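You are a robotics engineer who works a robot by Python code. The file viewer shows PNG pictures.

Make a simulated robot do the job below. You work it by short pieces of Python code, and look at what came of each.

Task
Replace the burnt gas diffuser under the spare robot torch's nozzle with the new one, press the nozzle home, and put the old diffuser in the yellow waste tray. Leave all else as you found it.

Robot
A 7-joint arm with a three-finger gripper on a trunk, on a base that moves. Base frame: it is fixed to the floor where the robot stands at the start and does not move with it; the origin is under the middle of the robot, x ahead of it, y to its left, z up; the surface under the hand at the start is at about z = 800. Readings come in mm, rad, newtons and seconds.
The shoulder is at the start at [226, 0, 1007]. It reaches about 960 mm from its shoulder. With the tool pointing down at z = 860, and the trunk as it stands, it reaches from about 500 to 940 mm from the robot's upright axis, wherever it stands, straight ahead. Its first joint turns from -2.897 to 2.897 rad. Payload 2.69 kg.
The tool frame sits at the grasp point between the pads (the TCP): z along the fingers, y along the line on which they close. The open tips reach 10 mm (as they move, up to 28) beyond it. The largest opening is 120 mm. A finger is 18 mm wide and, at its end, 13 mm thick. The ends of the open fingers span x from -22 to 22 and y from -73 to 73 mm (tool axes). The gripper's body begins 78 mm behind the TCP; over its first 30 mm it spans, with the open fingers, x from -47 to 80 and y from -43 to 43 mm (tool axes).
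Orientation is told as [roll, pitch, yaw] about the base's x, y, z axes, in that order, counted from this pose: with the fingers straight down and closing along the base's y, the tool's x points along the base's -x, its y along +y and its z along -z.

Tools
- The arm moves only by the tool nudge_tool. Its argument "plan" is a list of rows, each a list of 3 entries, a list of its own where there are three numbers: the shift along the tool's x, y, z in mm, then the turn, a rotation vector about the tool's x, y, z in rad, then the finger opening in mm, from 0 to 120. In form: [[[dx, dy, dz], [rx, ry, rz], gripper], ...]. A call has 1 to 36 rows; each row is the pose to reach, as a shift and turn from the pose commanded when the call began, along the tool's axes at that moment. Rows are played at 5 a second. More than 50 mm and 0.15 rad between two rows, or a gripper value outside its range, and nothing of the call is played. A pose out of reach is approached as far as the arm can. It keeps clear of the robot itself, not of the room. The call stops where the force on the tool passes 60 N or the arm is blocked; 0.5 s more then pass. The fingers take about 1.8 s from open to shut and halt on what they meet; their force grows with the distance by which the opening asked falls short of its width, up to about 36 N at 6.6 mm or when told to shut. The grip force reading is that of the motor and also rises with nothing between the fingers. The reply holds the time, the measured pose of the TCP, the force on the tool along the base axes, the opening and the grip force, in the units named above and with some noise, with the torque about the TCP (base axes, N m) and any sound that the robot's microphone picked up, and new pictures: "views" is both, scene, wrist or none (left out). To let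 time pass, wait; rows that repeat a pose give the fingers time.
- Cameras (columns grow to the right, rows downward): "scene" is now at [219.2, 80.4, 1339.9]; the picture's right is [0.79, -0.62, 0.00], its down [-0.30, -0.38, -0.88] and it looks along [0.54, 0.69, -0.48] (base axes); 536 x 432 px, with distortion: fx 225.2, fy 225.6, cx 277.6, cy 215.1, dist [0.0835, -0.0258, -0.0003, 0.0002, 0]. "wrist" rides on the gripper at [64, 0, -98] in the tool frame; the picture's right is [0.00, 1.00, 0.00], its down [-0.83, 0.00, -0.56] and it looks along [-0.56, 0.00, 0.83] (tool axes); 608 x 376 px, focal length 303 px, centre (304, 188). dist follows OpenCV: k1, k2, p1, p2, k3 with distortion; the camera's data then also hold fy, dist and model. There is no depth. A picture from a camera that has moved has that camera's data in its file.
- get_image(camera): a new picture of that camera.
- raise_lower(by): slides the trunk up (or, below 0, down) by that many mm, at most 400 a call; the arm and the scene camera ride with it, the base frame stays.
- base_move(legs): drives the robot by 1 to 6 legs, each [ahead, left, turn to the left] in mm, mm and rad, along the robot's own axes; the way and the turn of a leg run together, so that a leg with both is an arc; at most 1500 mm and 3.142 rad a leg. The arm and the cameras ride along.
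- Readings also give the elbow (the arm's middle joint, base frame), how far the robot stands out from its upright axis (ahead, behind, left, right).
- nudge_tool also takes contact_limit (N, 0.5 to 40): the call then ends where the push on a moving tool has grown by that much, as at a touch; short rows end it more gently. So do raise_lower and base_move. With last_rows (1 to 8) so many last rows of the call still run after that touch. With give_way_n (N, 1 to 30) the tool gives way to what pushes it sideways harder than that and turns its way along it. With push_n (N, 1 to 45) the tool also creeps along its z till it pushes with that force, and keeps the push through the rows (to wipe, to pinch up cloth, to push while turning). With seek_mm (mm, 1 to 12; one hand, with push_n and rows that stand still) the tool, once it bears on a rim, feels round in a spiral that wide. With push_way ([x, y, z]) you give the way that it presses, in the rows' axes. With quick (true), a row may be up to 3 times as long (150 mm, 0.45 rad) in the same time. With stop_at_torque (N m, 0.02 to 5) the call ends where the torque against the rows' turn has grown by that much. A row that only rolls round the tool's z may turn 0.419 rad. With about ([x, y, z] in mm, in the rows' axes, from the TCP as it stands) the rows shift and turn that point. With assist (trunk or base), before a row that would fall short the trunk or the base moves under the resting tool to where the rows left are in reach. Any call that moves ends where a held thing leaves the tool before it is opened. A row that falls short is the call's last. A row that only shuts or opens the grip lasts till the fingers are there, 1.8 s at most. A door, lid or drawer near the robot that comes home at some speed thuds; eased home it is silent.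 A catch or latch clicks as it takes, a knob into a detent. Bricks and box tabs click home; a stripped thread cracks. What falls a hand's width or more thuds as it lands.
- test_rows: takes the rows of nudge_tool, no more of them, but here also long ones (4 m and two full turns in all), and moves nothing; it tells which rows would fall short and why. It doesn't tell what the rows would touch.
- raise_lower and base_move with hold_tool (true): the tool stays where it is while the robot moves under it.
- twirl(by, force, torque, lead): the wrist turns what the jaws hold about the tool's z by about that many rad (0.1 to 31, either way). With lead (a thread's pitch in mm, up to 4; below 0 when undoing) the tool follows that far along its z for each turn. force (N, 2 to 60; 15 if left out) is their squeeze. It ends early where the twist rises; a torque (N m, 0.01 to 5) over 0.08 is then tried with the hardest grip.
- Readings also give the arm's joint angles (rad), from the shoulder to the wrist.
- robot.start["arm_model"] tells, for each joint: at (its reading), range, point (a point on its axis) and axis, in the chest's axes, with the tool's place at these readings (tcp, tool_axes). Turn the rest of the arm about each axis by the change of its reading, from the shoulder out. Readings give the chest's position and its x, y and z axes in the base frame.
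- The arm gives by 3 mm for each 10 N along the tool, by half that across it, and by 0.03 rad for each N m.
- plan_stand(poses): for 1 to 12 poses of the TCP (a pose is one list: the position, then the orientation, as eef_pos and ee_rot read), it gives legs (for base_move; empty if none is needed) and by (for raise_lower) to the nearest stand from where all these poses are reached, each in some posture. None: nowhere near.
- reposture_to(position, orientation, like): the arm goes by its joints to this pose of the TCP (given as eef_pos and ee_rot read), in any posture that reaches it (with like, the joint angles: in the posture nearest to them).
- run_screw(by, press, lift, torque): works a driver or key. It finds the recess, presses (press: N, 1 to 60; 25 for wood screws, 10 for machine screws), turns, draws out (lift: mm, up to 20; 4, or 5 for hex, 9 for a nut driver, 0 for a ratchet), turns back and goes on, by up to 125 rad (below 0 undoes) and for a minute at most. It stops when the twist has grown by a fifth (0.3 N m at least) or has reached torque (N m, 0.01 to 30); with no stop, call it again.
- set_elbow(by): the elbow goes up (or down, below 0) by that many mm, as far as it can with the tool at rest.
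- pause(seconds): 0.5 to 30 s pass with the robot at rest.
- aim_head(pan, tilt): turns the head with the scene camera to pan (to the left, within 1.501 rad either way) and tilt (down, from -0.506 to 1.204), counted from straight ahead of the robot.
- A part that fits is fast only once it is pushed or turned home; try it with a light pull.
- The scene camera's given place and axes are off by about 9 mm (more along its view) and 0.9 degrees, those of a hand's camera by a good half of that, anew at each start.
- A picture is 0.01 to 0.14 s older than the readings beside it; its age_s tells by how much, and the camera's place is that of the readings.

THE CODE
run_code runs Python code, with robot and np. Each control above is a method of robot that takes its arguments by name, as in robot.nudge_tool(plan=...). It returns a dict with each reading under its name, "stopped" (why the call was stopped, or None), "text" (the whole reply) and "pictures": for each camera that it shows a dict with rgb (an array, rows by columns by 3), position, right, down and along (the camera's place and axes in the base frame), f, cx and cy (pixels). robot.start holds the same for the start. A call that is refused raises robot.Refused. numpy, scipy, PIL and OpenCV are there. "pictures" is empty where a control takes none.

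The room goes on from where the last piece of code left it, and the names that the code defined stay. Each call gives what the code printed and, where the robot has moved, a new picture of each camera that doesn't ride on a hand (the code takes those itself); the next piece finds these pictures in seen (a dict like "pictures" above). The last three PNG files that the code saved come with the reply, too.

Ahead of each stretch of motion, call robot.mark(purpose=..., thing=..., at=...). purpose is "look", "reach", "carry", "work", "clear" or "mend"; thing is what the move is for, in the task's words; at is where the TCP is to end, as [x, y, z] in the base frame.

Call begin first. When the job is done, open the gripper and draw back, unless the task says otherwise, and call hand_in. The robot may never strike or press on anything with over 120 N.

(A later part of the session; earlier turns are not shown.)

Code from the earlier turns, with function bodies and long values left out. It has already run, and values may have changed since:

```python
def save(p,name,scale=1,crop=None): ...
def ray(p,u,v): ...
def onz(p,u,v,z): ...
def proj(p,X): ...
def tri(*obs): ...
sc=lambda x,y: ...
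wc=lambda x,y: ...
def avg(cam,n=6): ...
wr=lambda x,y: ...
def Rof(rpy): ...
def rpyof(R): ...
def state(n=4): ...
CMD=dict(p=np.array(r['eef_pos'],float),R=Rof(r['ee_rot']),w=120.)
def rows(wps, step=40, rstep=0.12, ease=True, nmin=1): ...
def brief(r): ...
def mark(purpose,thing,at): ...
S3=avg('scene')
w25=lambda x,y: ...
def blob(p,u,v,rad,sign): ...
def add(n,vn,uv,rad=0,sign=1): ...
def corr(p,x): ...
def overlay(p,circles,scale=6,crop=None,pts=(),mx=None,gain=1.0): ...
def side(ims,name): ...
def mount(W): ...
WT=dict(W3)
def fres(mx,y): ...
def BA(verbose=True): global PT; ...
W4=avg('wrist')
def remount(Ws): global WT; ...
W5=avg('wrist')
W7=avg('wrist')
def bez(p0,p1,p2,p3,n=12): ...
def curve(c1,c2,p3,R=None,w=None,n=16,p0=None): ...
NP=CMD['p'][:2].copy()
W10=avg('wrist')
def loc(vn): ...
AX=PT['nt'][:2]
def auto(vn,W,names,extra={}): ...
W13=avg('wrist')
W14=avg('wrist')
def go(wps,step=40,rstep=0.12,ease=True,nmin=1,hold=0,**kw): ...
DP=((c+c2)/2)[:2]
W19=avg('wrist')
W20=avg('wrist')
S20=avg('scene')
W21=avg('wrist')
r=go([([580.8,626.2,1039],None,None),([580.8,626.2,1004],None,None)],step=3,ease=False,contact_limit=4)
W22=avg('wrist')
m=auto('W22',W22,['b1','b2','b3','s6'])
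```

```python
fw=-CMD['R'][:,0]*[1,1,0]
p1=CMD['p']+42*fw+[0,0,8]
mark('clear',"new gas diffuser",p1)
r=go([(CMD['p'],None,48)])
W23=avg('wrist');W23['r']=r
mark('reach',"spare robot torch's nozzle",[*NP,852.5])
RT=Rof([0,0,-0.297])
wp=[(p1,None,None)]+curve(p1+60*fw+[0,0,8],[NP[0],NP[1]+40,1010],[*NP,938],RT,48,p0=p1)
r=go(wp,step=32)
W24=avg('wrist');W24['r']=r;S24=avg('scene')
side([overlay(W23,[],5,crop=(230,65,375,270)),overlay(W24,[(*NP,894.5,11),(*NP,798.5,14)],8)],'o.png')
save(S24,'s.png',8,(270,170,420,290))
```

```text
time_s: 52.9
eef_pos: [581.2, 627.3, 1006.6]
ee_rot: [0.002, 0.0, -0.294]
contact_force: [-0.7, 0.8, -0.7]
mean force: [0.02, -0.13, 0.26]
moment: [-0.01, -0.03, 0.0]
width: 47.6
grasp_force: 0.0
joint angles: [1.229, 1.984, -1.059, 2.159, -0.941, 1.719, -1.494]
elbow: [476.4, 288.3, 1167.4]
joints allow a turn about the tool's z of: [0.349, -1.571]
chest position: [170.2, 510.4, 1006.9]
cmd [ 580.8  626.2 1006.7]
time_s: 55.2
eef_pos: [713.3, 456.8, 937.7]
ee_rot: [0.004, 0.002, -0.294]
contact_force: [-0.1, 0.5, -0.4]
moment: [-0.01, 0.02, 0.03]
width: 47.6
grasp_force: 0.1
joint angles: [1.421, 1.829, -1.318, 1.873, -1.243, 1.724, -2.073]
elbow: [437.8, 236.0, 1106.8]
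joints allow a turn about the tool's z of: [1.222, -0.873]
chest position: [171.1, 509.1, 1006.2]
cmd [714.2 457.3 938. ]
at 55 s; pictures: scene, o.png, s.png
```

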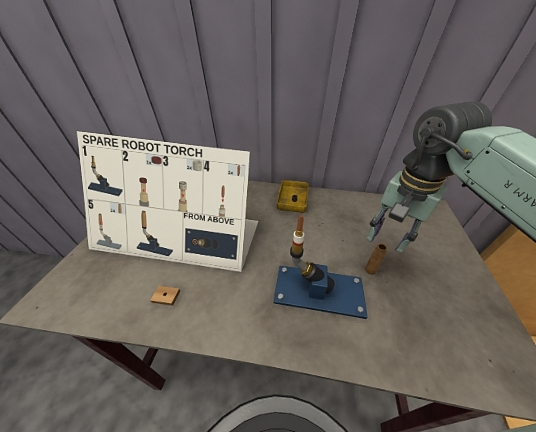

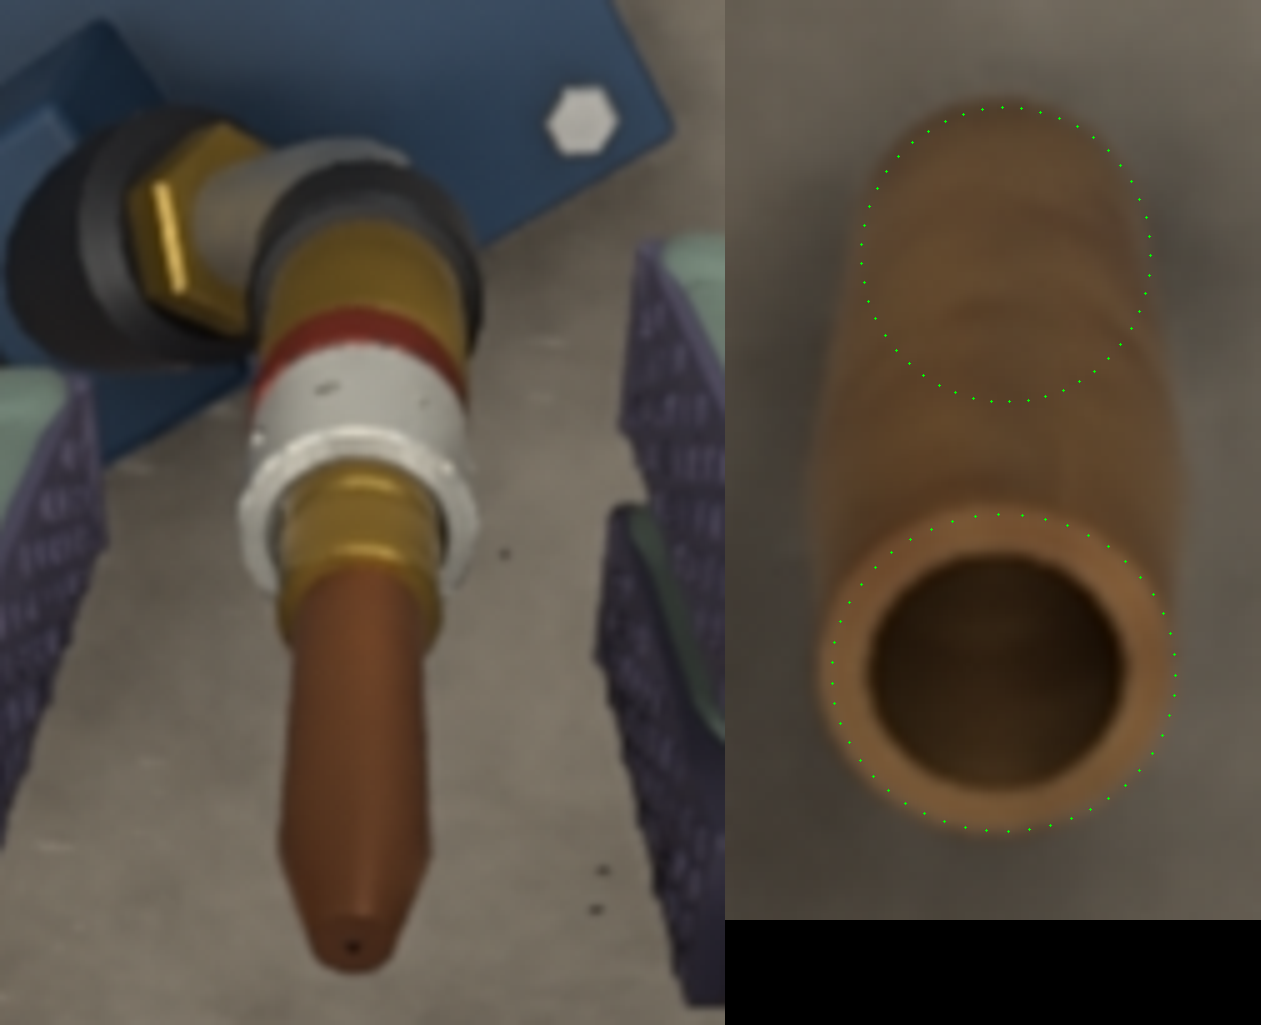

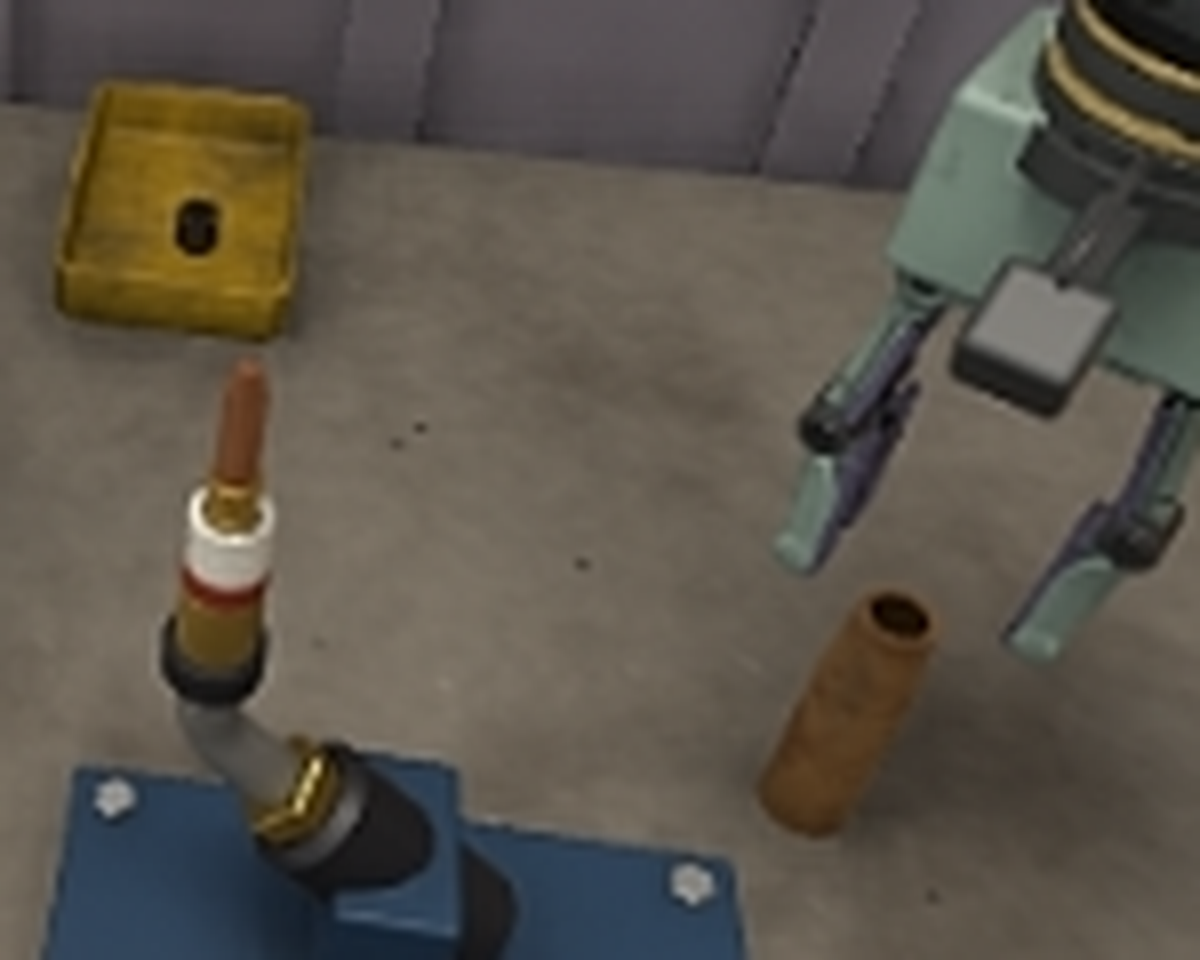

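```python
print(r['robot x, y, heading'])
RT=Rof([-0.002,-0.001,-0.297])
r=go([([714.3,457.3,852.7],RT,42)],step=28)
W25=avg('wrist');W25['r']=r
side([overlay(dict(WT,rgb=W['rgb']),[(0,0,-42,11),(0,0,54.5,14)],5,crop=(235,90,365,310),gain=1.3) for W in (W25,W10)],'o.png')
```

```text
[48.1, 477.2, 0.258]
time_s: 56.8
eef_pos: [713.6, 456.6, 853.3]
ee_rot: [-0.006, -0.002, -0.295]
contact_force: [0.1, -0.6, 0.3]
moment: [0.03, 0.0, -0.01]
width: 41.6
grasp_force: 0.0
joint angles: [1.429, 1.726, -1.459, 1.96, -1.391, 1.616, -2.04]
elbow: [438.4, 224.4, 1065.5]
joints allow a turn about the tool's z of: [2.967, -0.873]
chest position: [171.1, 509.1, 1006.2]
cmd [714.3 457.3 852.7]
at 57 s; pictures: scene, o.png
```

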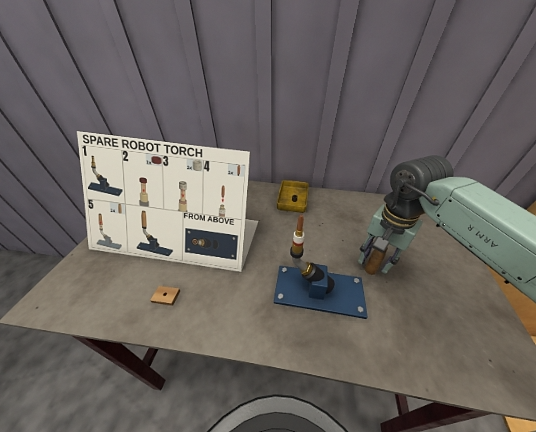

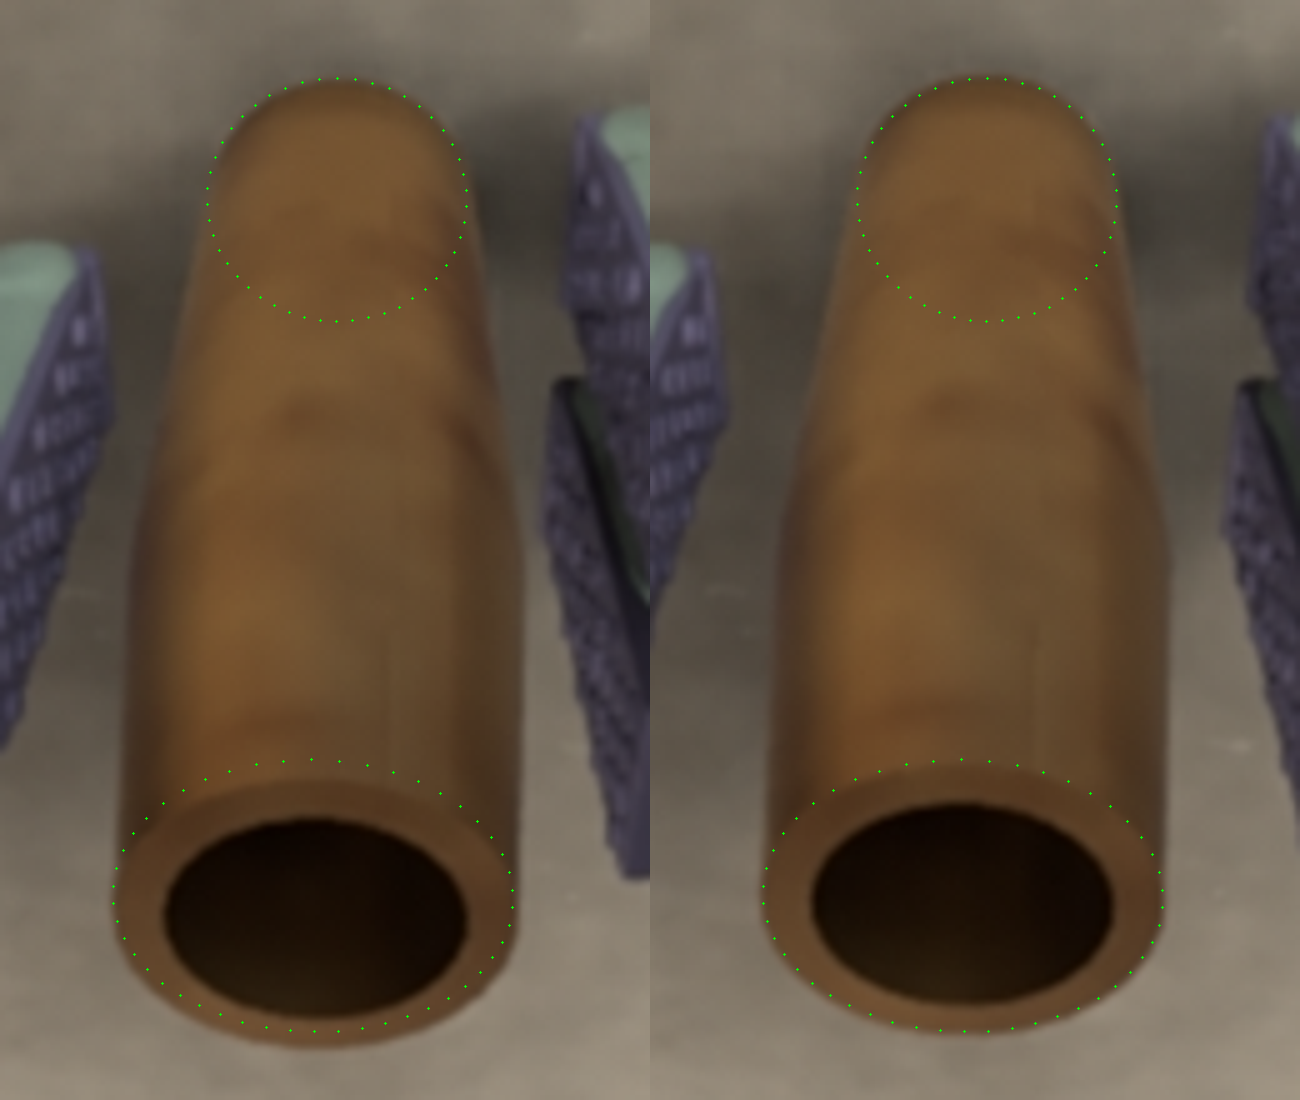

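```python
r=go([(CMD['p']+0.6*fw,None,0)])
W26=avg('wrist');W26['r']=r
if 27<r['width']<30:
    mark('carry',"spare robot torch's nozzle",[*AX,1001])
    wp=curve([*NP,1060],[645,545,1135],[580.9,627.3,1112],Rof([0,0,-0.297]))
    print(np.array([w[0] for w in wp]).round()[-6:])
    r=go(wp,step=34)
W27=avg('wrist');W27['r']=r;S27=avg('scene')
side([overlay(dict(WT,rgb=W['rgb']),[(0,0,-42,11),(0,0,54.5,14)],5,crop=(245,50,360,305),gain=1.3) for W in (W27,W7)],'o.png')
save(S27,'s.png',8,(255,140,355,290))
auto('W27',W27,['b1','b2','b3','b4','s4','s5','s6'])
```

```text
time_s: 57.8
eef_pos: [714.6, 457.8, 852.2]
ee_rot: [-0.006, -0.002, -0.295]
contact_force: [-0.4, -0.7, -0.1]
moment: [0.0, -0.02, -0.01]
width: 28.3
grasp_force: 35.9
joint angles: [1.426, 1.726, -1.459, 1.957, -1.391, 1.616, -2.042]
elbow: [442.2, 223.3, 1064.5]
joints allow a turn about the tool's z of: [2.967, -0.873]
chest position: [171.1, 509.1, 1006.2]
cmd [714.9 457.1 852.7]
[[ 640.  551. 1104.]
 [ 629.  566. 1110.]
 [ 617.  581. 1114.]
 [ 605.  596. 1116.]
 [ 593.  612. 1115.]
 [ 581.  627. 1112.]]
time_s: 60.8
eef_pos: [579.1, 628.8, 1112.9]
ee_rot: [-0.001, -0.006, -0.297]
contact_force: [0.2, 1.3, -1.1]
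moment: [-0.03, -0.01, 0.01]
width: 28.3
grasp_force: 36.1
joint angles: [1.19, 2.105, -0.911, 1.916, -0.806, 1.902, -1.536]
elbow: [468.4, 314.1, 1208.1]
joints allow a turn about the tool's z of: [0.0, -1.571]
chest position: [171.2, 509.2, 1005.7]
cmd [ 580.9  627.3 1112. ]
W27 tcp [ 579.5  628.2 1112.2] [-0.0007 -0.0045 -0.2958] read [579.1, 628.8, 1112.9] [-0.001, -0.006, -0.297] d [ 0.2125 -0.0738  0.3465  0.0001  0.0013 -0.0012] cost 0.7
at 61 s; pictures: scene, o.png, s.png
```

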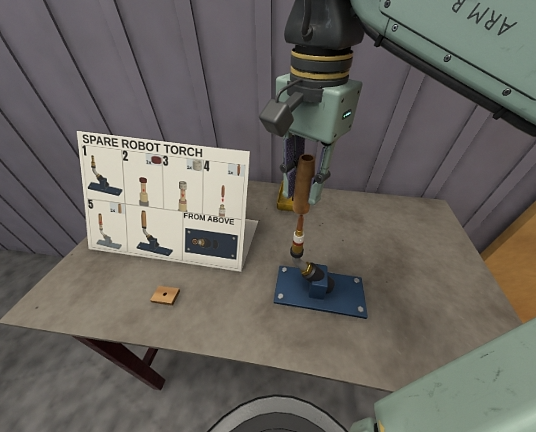

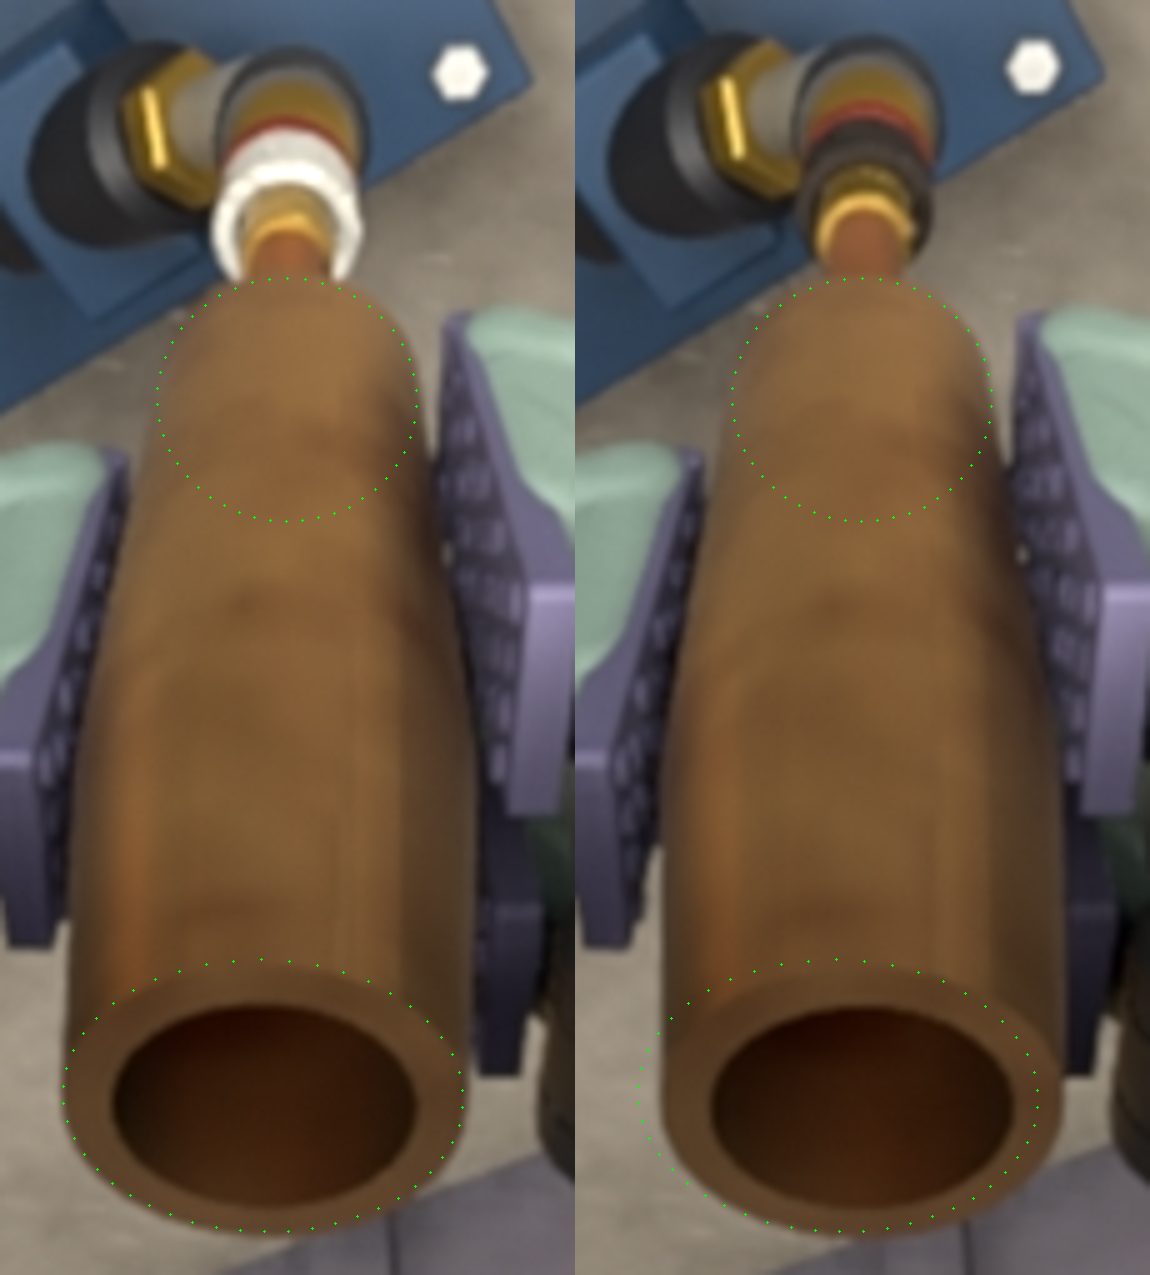

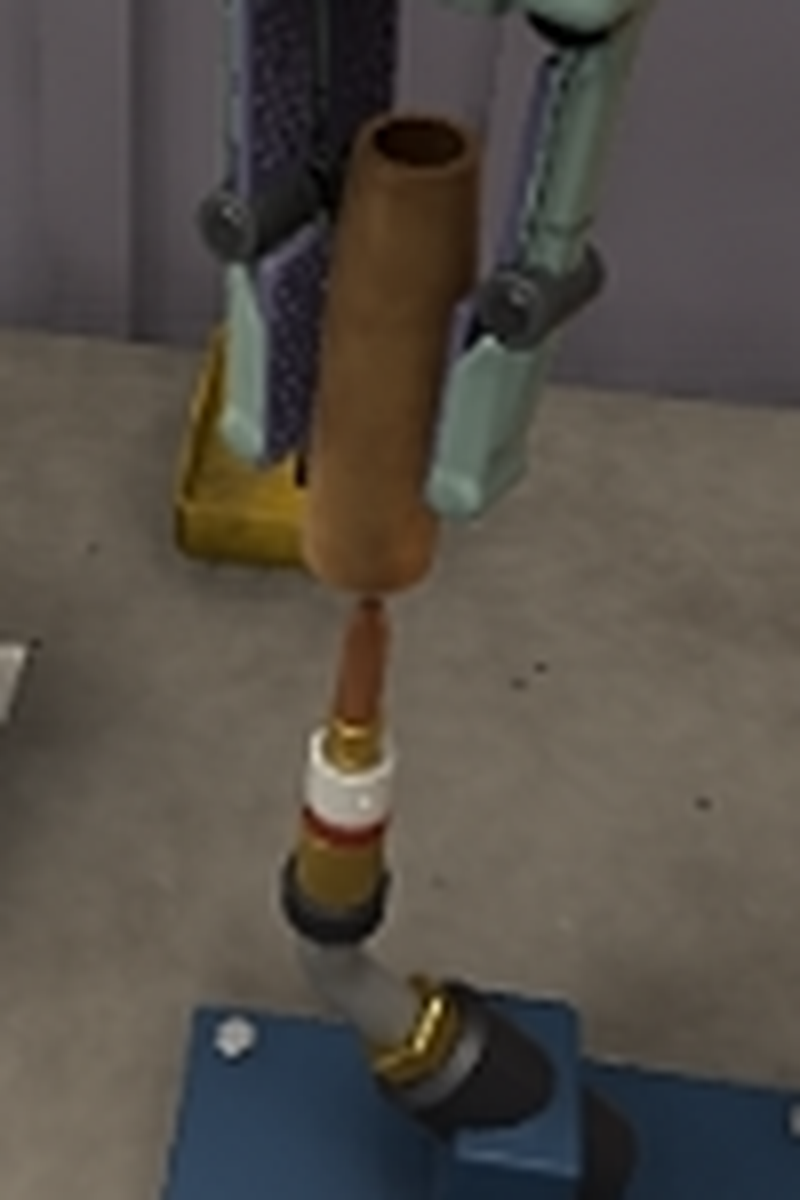

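```python
RT=Rof([0,0.003,-0.297])
r=go([([582.0,626.4,1100],RT,None),([582.0,626.4,1057],None,None)],step=11)
W28=avg('wrist');W28['r']=r
m=auto('W28',W28,['b1','b2','b3','b4','s5','s6'])
overlay(W28,[(*AX,1099,11),(*AX,1002.5,14)],5,crop=(245,50,360,305),gain=1.3,mx=m).save('o.png')
```

```text
time_s: 62.5
eef_pos: [581.5, 628.1, 1057.6]
ee_rot: [0.001, -0.004, -0.296]
contact_force: [0.6, 0.6, -1.6]
moment: [-0.05, 0.0, -0.01]
width: 28.3
grasp_force: 35.7
joint angles: [1.211, 2.037, -0.981, 2.051, -0.873, 1.806, -1.513]
elbow: [471.2, 299.9, 1185.3]
joints allow a turn about the tool's z of: [0.175, -1.571]
chest position: [170.9, 511.2, 1008.1]
cmd [ 582.   626.4 1057. ]
W28 tcp [ 581.   627.5 1057.1] [ 0.0001 -0.0035 -0.2954] read [581.5, 628.1, 1057.6] [0.001, -0.004, -0.296] d [ 0.5103 -0.4569  0.5353  0.0003  0.0004 -0.    ] cost 1.9
at 63 s; pictures: scene, o.png
```

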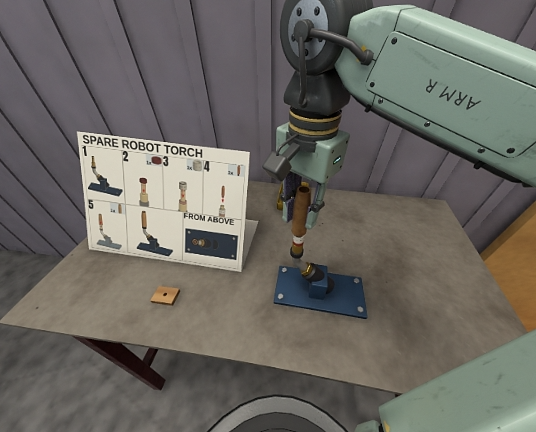

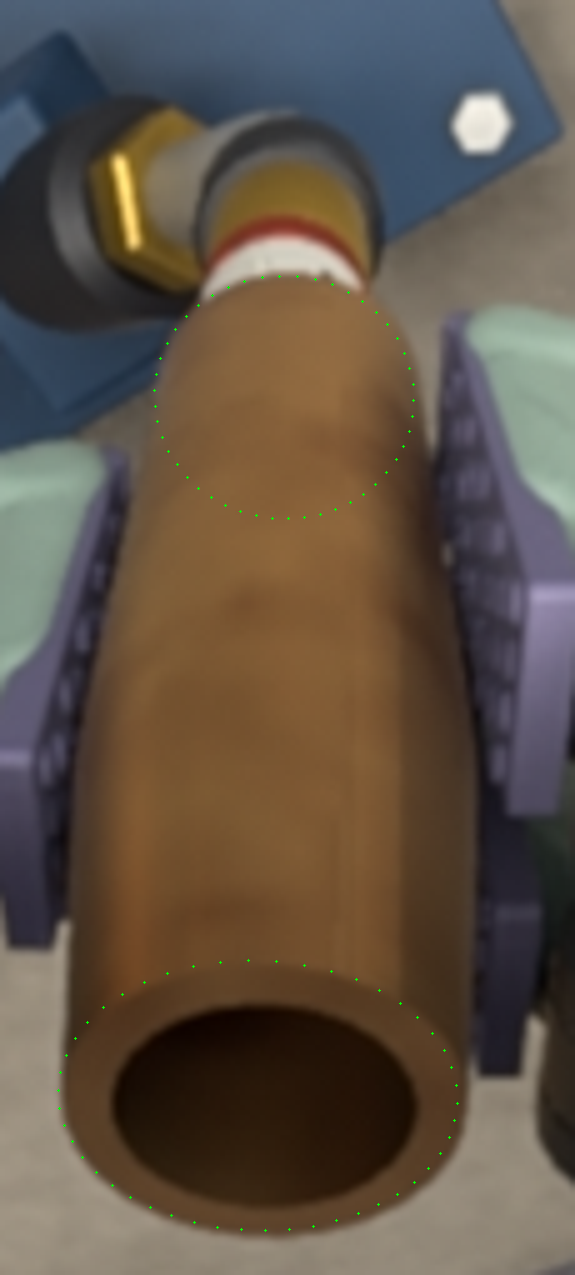

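```python
mark('work',"press the nozzle home",[*AX,1001])
r=go([([581.7,626.0,1053],None,None),([581.7,626.0,1000],None,None)],step=4,ease=False,contact_limit=8)
if r['stopped']: CMD['p']=np.array([581.7,626.0,r['eef_pos'][2]])
W29=avg('wrist');W29['r']=r
m=auto('W29',W29,['b1','b2','b3','b4','s5','s6'])
side([overlay(W,[],5,crop=(245,80,360,305),gain=1.4) for W in (W29,W5)],'o.png')
```

```text
time_s: 66.1
eef_pos: [581.4, 626.7, 1008.3]
ee_rot: [0.001, -0.004, -0.296]
contact_force: [0.1, 1.1, -2.2]
moment: [0.03, -0.04, 0.03]
width: 28.3
grasp_force: 35.7
joint angles: [1.218, 1.972, -1.054, 2.155, -0.949, 1.735, -1.485]
elbow: [478.6, 288.0, 1166.6]
joints allow a turn about the tool's z of: [0.349, -1.571]
chest position: [171.0, 511.2, 1008.0]
stopped in row 15: the force on the tool changed by as much as was asked; the commanded pose now lies on the row's line, as far along as the tool got
cmd [ 581.4  626.7 1008.3]
W29 tcp [ 581.   626.6 1007.3] [ 0.0006 -0.004  -0.2954] read [581.4, 626.7, 1008.3] [0.001, -0.004, -0.296] d [-0.4596 -0.5665 -1.0578  0.0005 -0.0003 -0.0008] cost 2.0
at 66 s; pictures: scene, o.png
```

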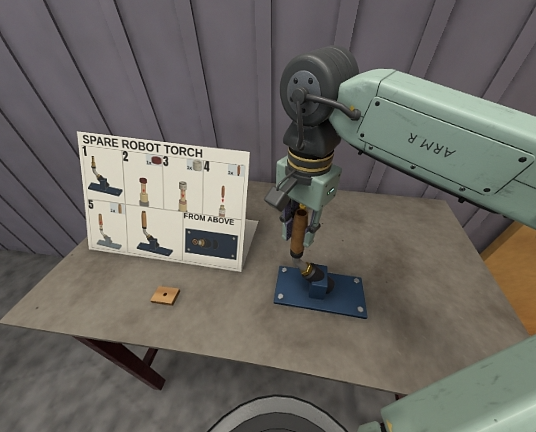

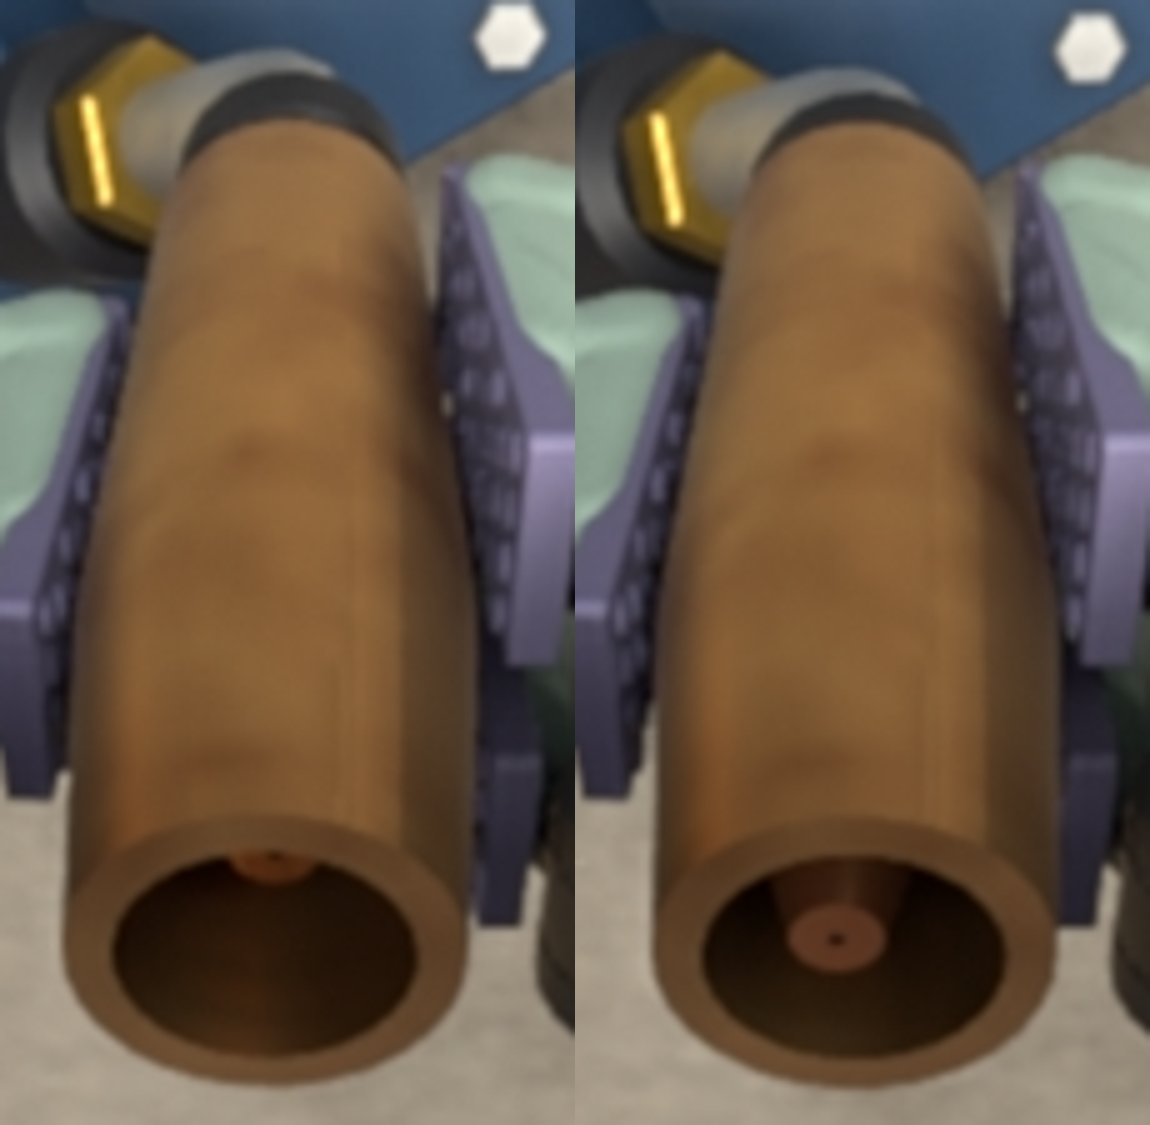

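```python
r=go([([581.6,626.4,993],None,None)],step=1.5,ease=False,hold=1,contact_limit=35)
W30=avg('wrist');W30['r']=r
m=auto('W30',W30,['b1','b2','b3','b4','s5','s6'])
side([overlay(W,[],5,crop=(245,80,360,305),gain=1.4) for W in (W30,W5)],'o.png')
```

```text
time_s: 68.6
eef_pos: [581.5, 626.5, 1000.9]
ee_rot: [0.001, -0.002, -0.296]
contact_force: [1.2, -1.5, 17.5]
moment: [-0.02, 0.06, 0.02]
width: 28.3
grasp_force: 36.0
joint angles: [1.216, 1.962, -1.07, 2.168, -0.963, 1.726, -1.482]
elbow: [482.3, 287.3, 1159.9]
joints allow a turn about the tool's z of: [0.349, -1.571]
chest position: [169.0, 509.5, 1007.2]
heard: snap
cmd [581.6 626.4 993. ]
W30 tcp [ 580.8  626.5 1000.2] [ 0.0018 -0.0014 -0.295 ] read [581.5, 626.5, 1000.9] [0.001, -0.002, -0.296] d [ 0.1635 -0.2695 -0.6564 -0.0009  0.0003  0.0005] cost 1.5
at 69 s; pictures: scene, o.png
```

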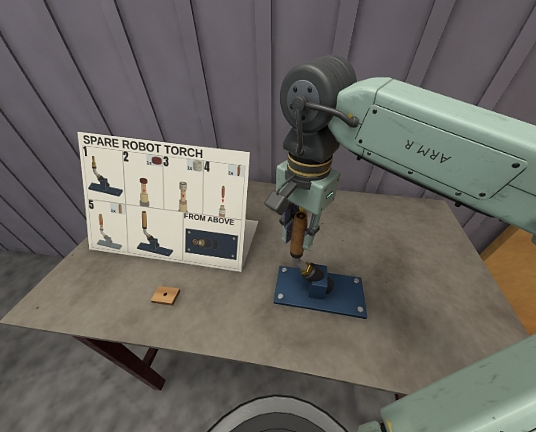

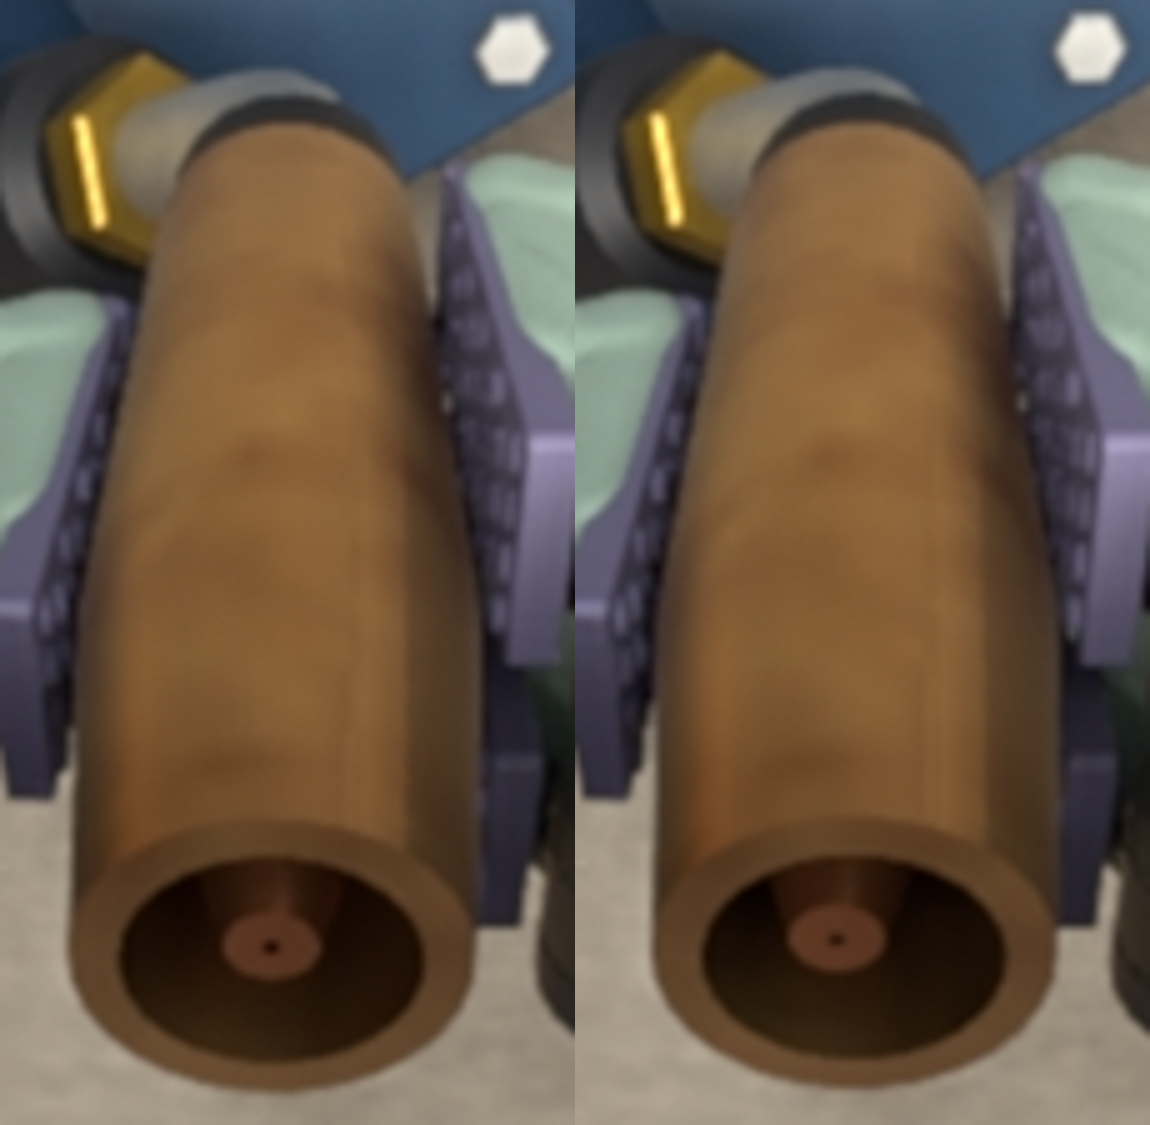

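```python
mark('work',"check the nozzle with a light pull",[*AX,1001])
r=go([([581.6,626.4,1002.5],None,None)],step=2,ease=False,hold=2)
W31=avg('wrist');W31['r']=r
m=auto('W31',W31,['b1','b2','b3','b4','s5','s6'])
side([overlay(W,[],5,crop=(245,80,360,305),gain=1.4) for W in (W31,W30,W5)],'o.png')
```

```text
time_s: 70.1
eef_pos: [581.6, 626.6, 1000.9]
ee_rot: [-0.001, 0.001, -0.295]
contact_force: [-1.3, -0.1, -6.6]
mean force: [-0.43, -0.24, -5.9]
moment: [0.07, 0.0, 0.0]
width: 28.3
grasp_force: 35.7
joint angles: [1.216, 1.962, -1.066, 2.168, -0.962, 1.728, -1.482]
elbow: [482.3, 287.3, 1159.9]
joints allow a turn about the tool's z of: [0.349, -1.571]
chest position: [169.6, 510.4, 1006.7]
cmd [ 581.6  626.4 1002.5]
W31 tcp [ 580.9  626.6 1000.2] [ 0.0002 -0.0003 -0.2956] read [581.6, 626.6, 1000.9] [-0.001, 0.001, -0.295] d [ 0.1864 -0.2903 -0.5995 -0.0011  0.      0.0009] cost 1.9
at 70 s; pictures: scene, o.png
```

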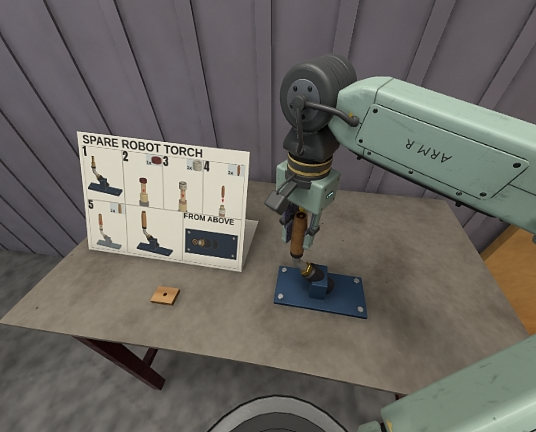

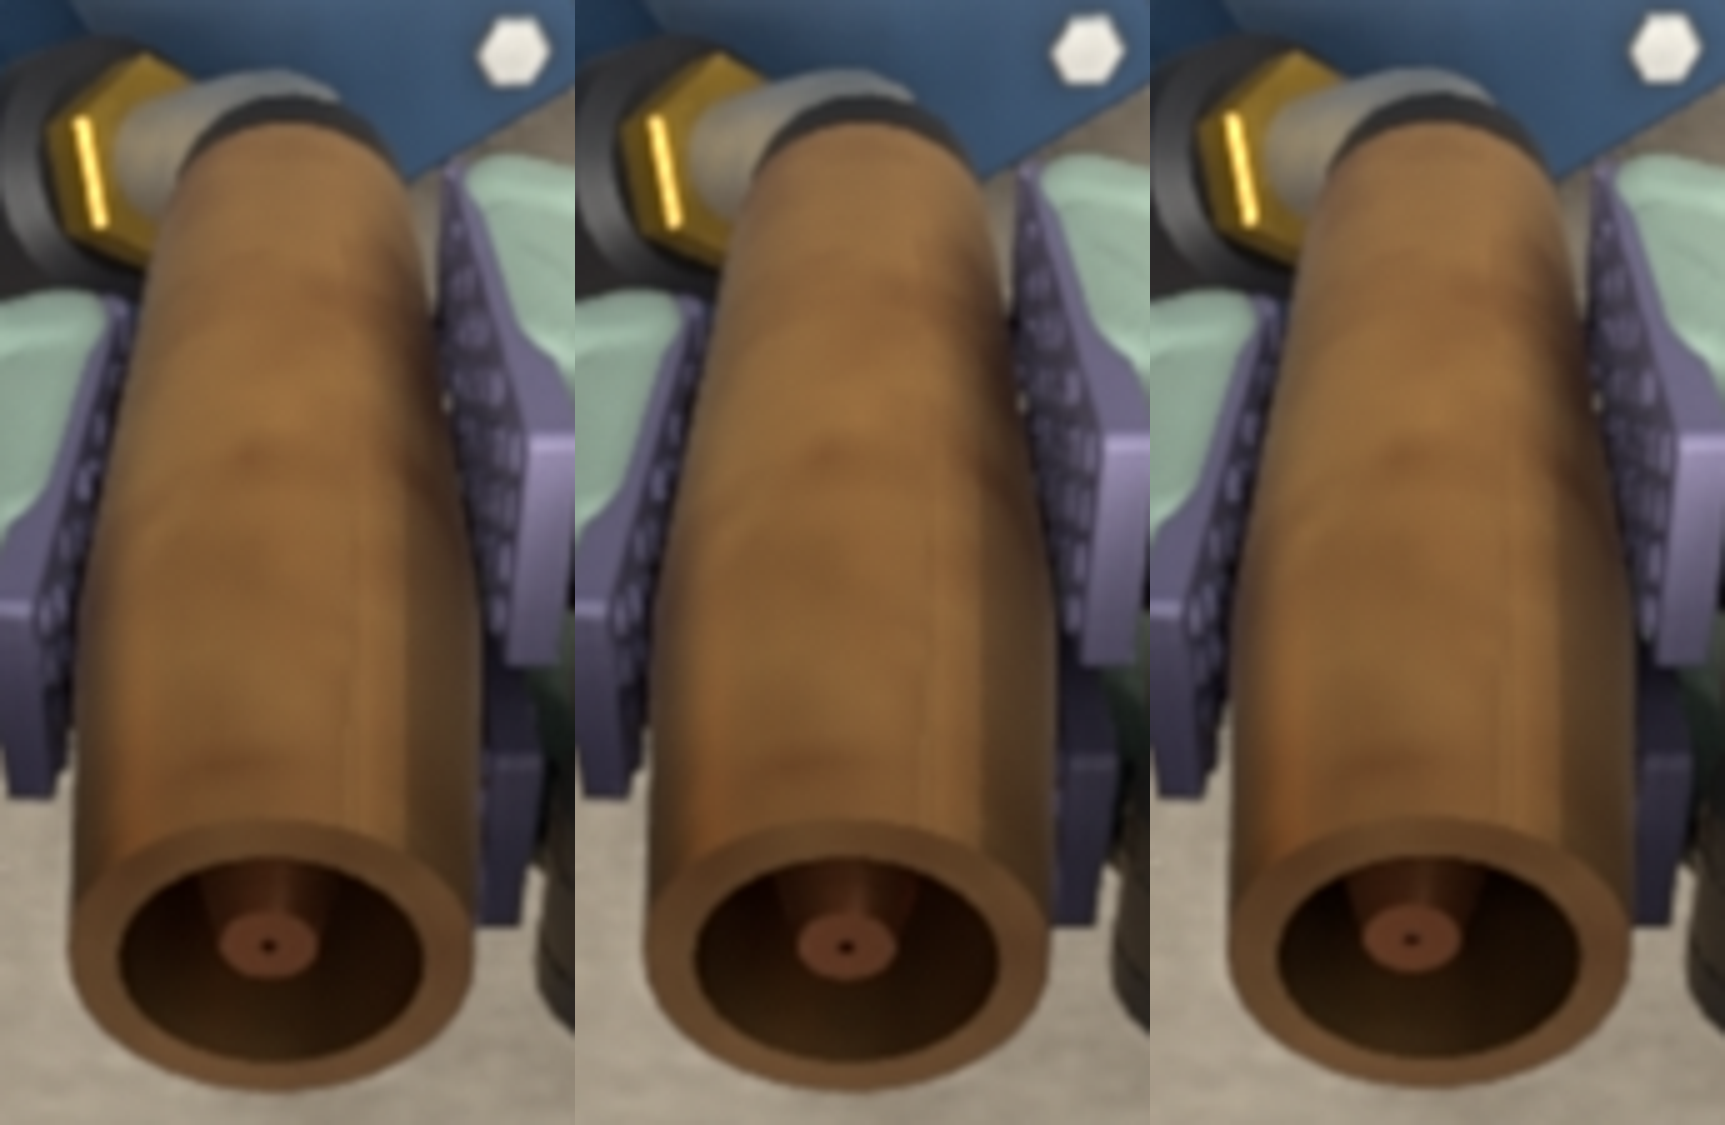

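```python
E=[600,565,1150]
mark('clear',"spare robot torch's nozzle",E)
r=go([([581.6,626.4,1000.2],None,56)])
if r['width']<45: r=go([(CMD['p'],None,56)])
W32=avg('wrist');W32['r']=r
p1=[581.6,626.4,1075]
wp=[(p1,None,70)]+[(p,None,70+5*(i+1)) for i,p in enumerate(bez(p1,[581.6,626.4,1115],[590,600,1142],E,8))]
t=robot.test_rows(plan=rows(wp)[0])['text'];print(t)
if 'every row' in t: r=go(wp,step=30)
W33=avg('wrist');S33=avg('scene')
side([overlay(W,[],5,crop=(245,80,360,305),gain=1.4) for W in (W32,W4)],'o.png')
side([overlay(S,[],6,crop=(255,170,385,330)) for S in (S33,S3)],'s.png')
save(W33,'w.png',2)
```

```text
time_s: 70.9
eef_pos: [581.6, 626.6, 1001.1]
ee_rot: [-0.001, 0.001, -0.295]
contact_force: [0.3, 0.3, 0.2]
moment: [0.02, -0.01, 0.0]
width: 56.3
grasp_force: 0.2
joint angles: [1.216, 1.962, -1.068, 2.168, -0.962, 1.728, -1.482]
elbow: [482.3, 287.3, 1159.9]
joints allow a turn about the tool's z of: [0.349, -1.571]
chest position: [169.3, 510.3, 1006.9]
cmd [ 581.6  626.4 1000.2]
would fall short: row 5, 6 (row 5: the arm would meet the robot's body; short by 3.0 mm and 0.0 rad; another posture of the arm reaches the last pose; with assist the robot looks for a place from which the rows are in reach)
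at 71 s; pictures: scene, o.png, s.png, w.png
```

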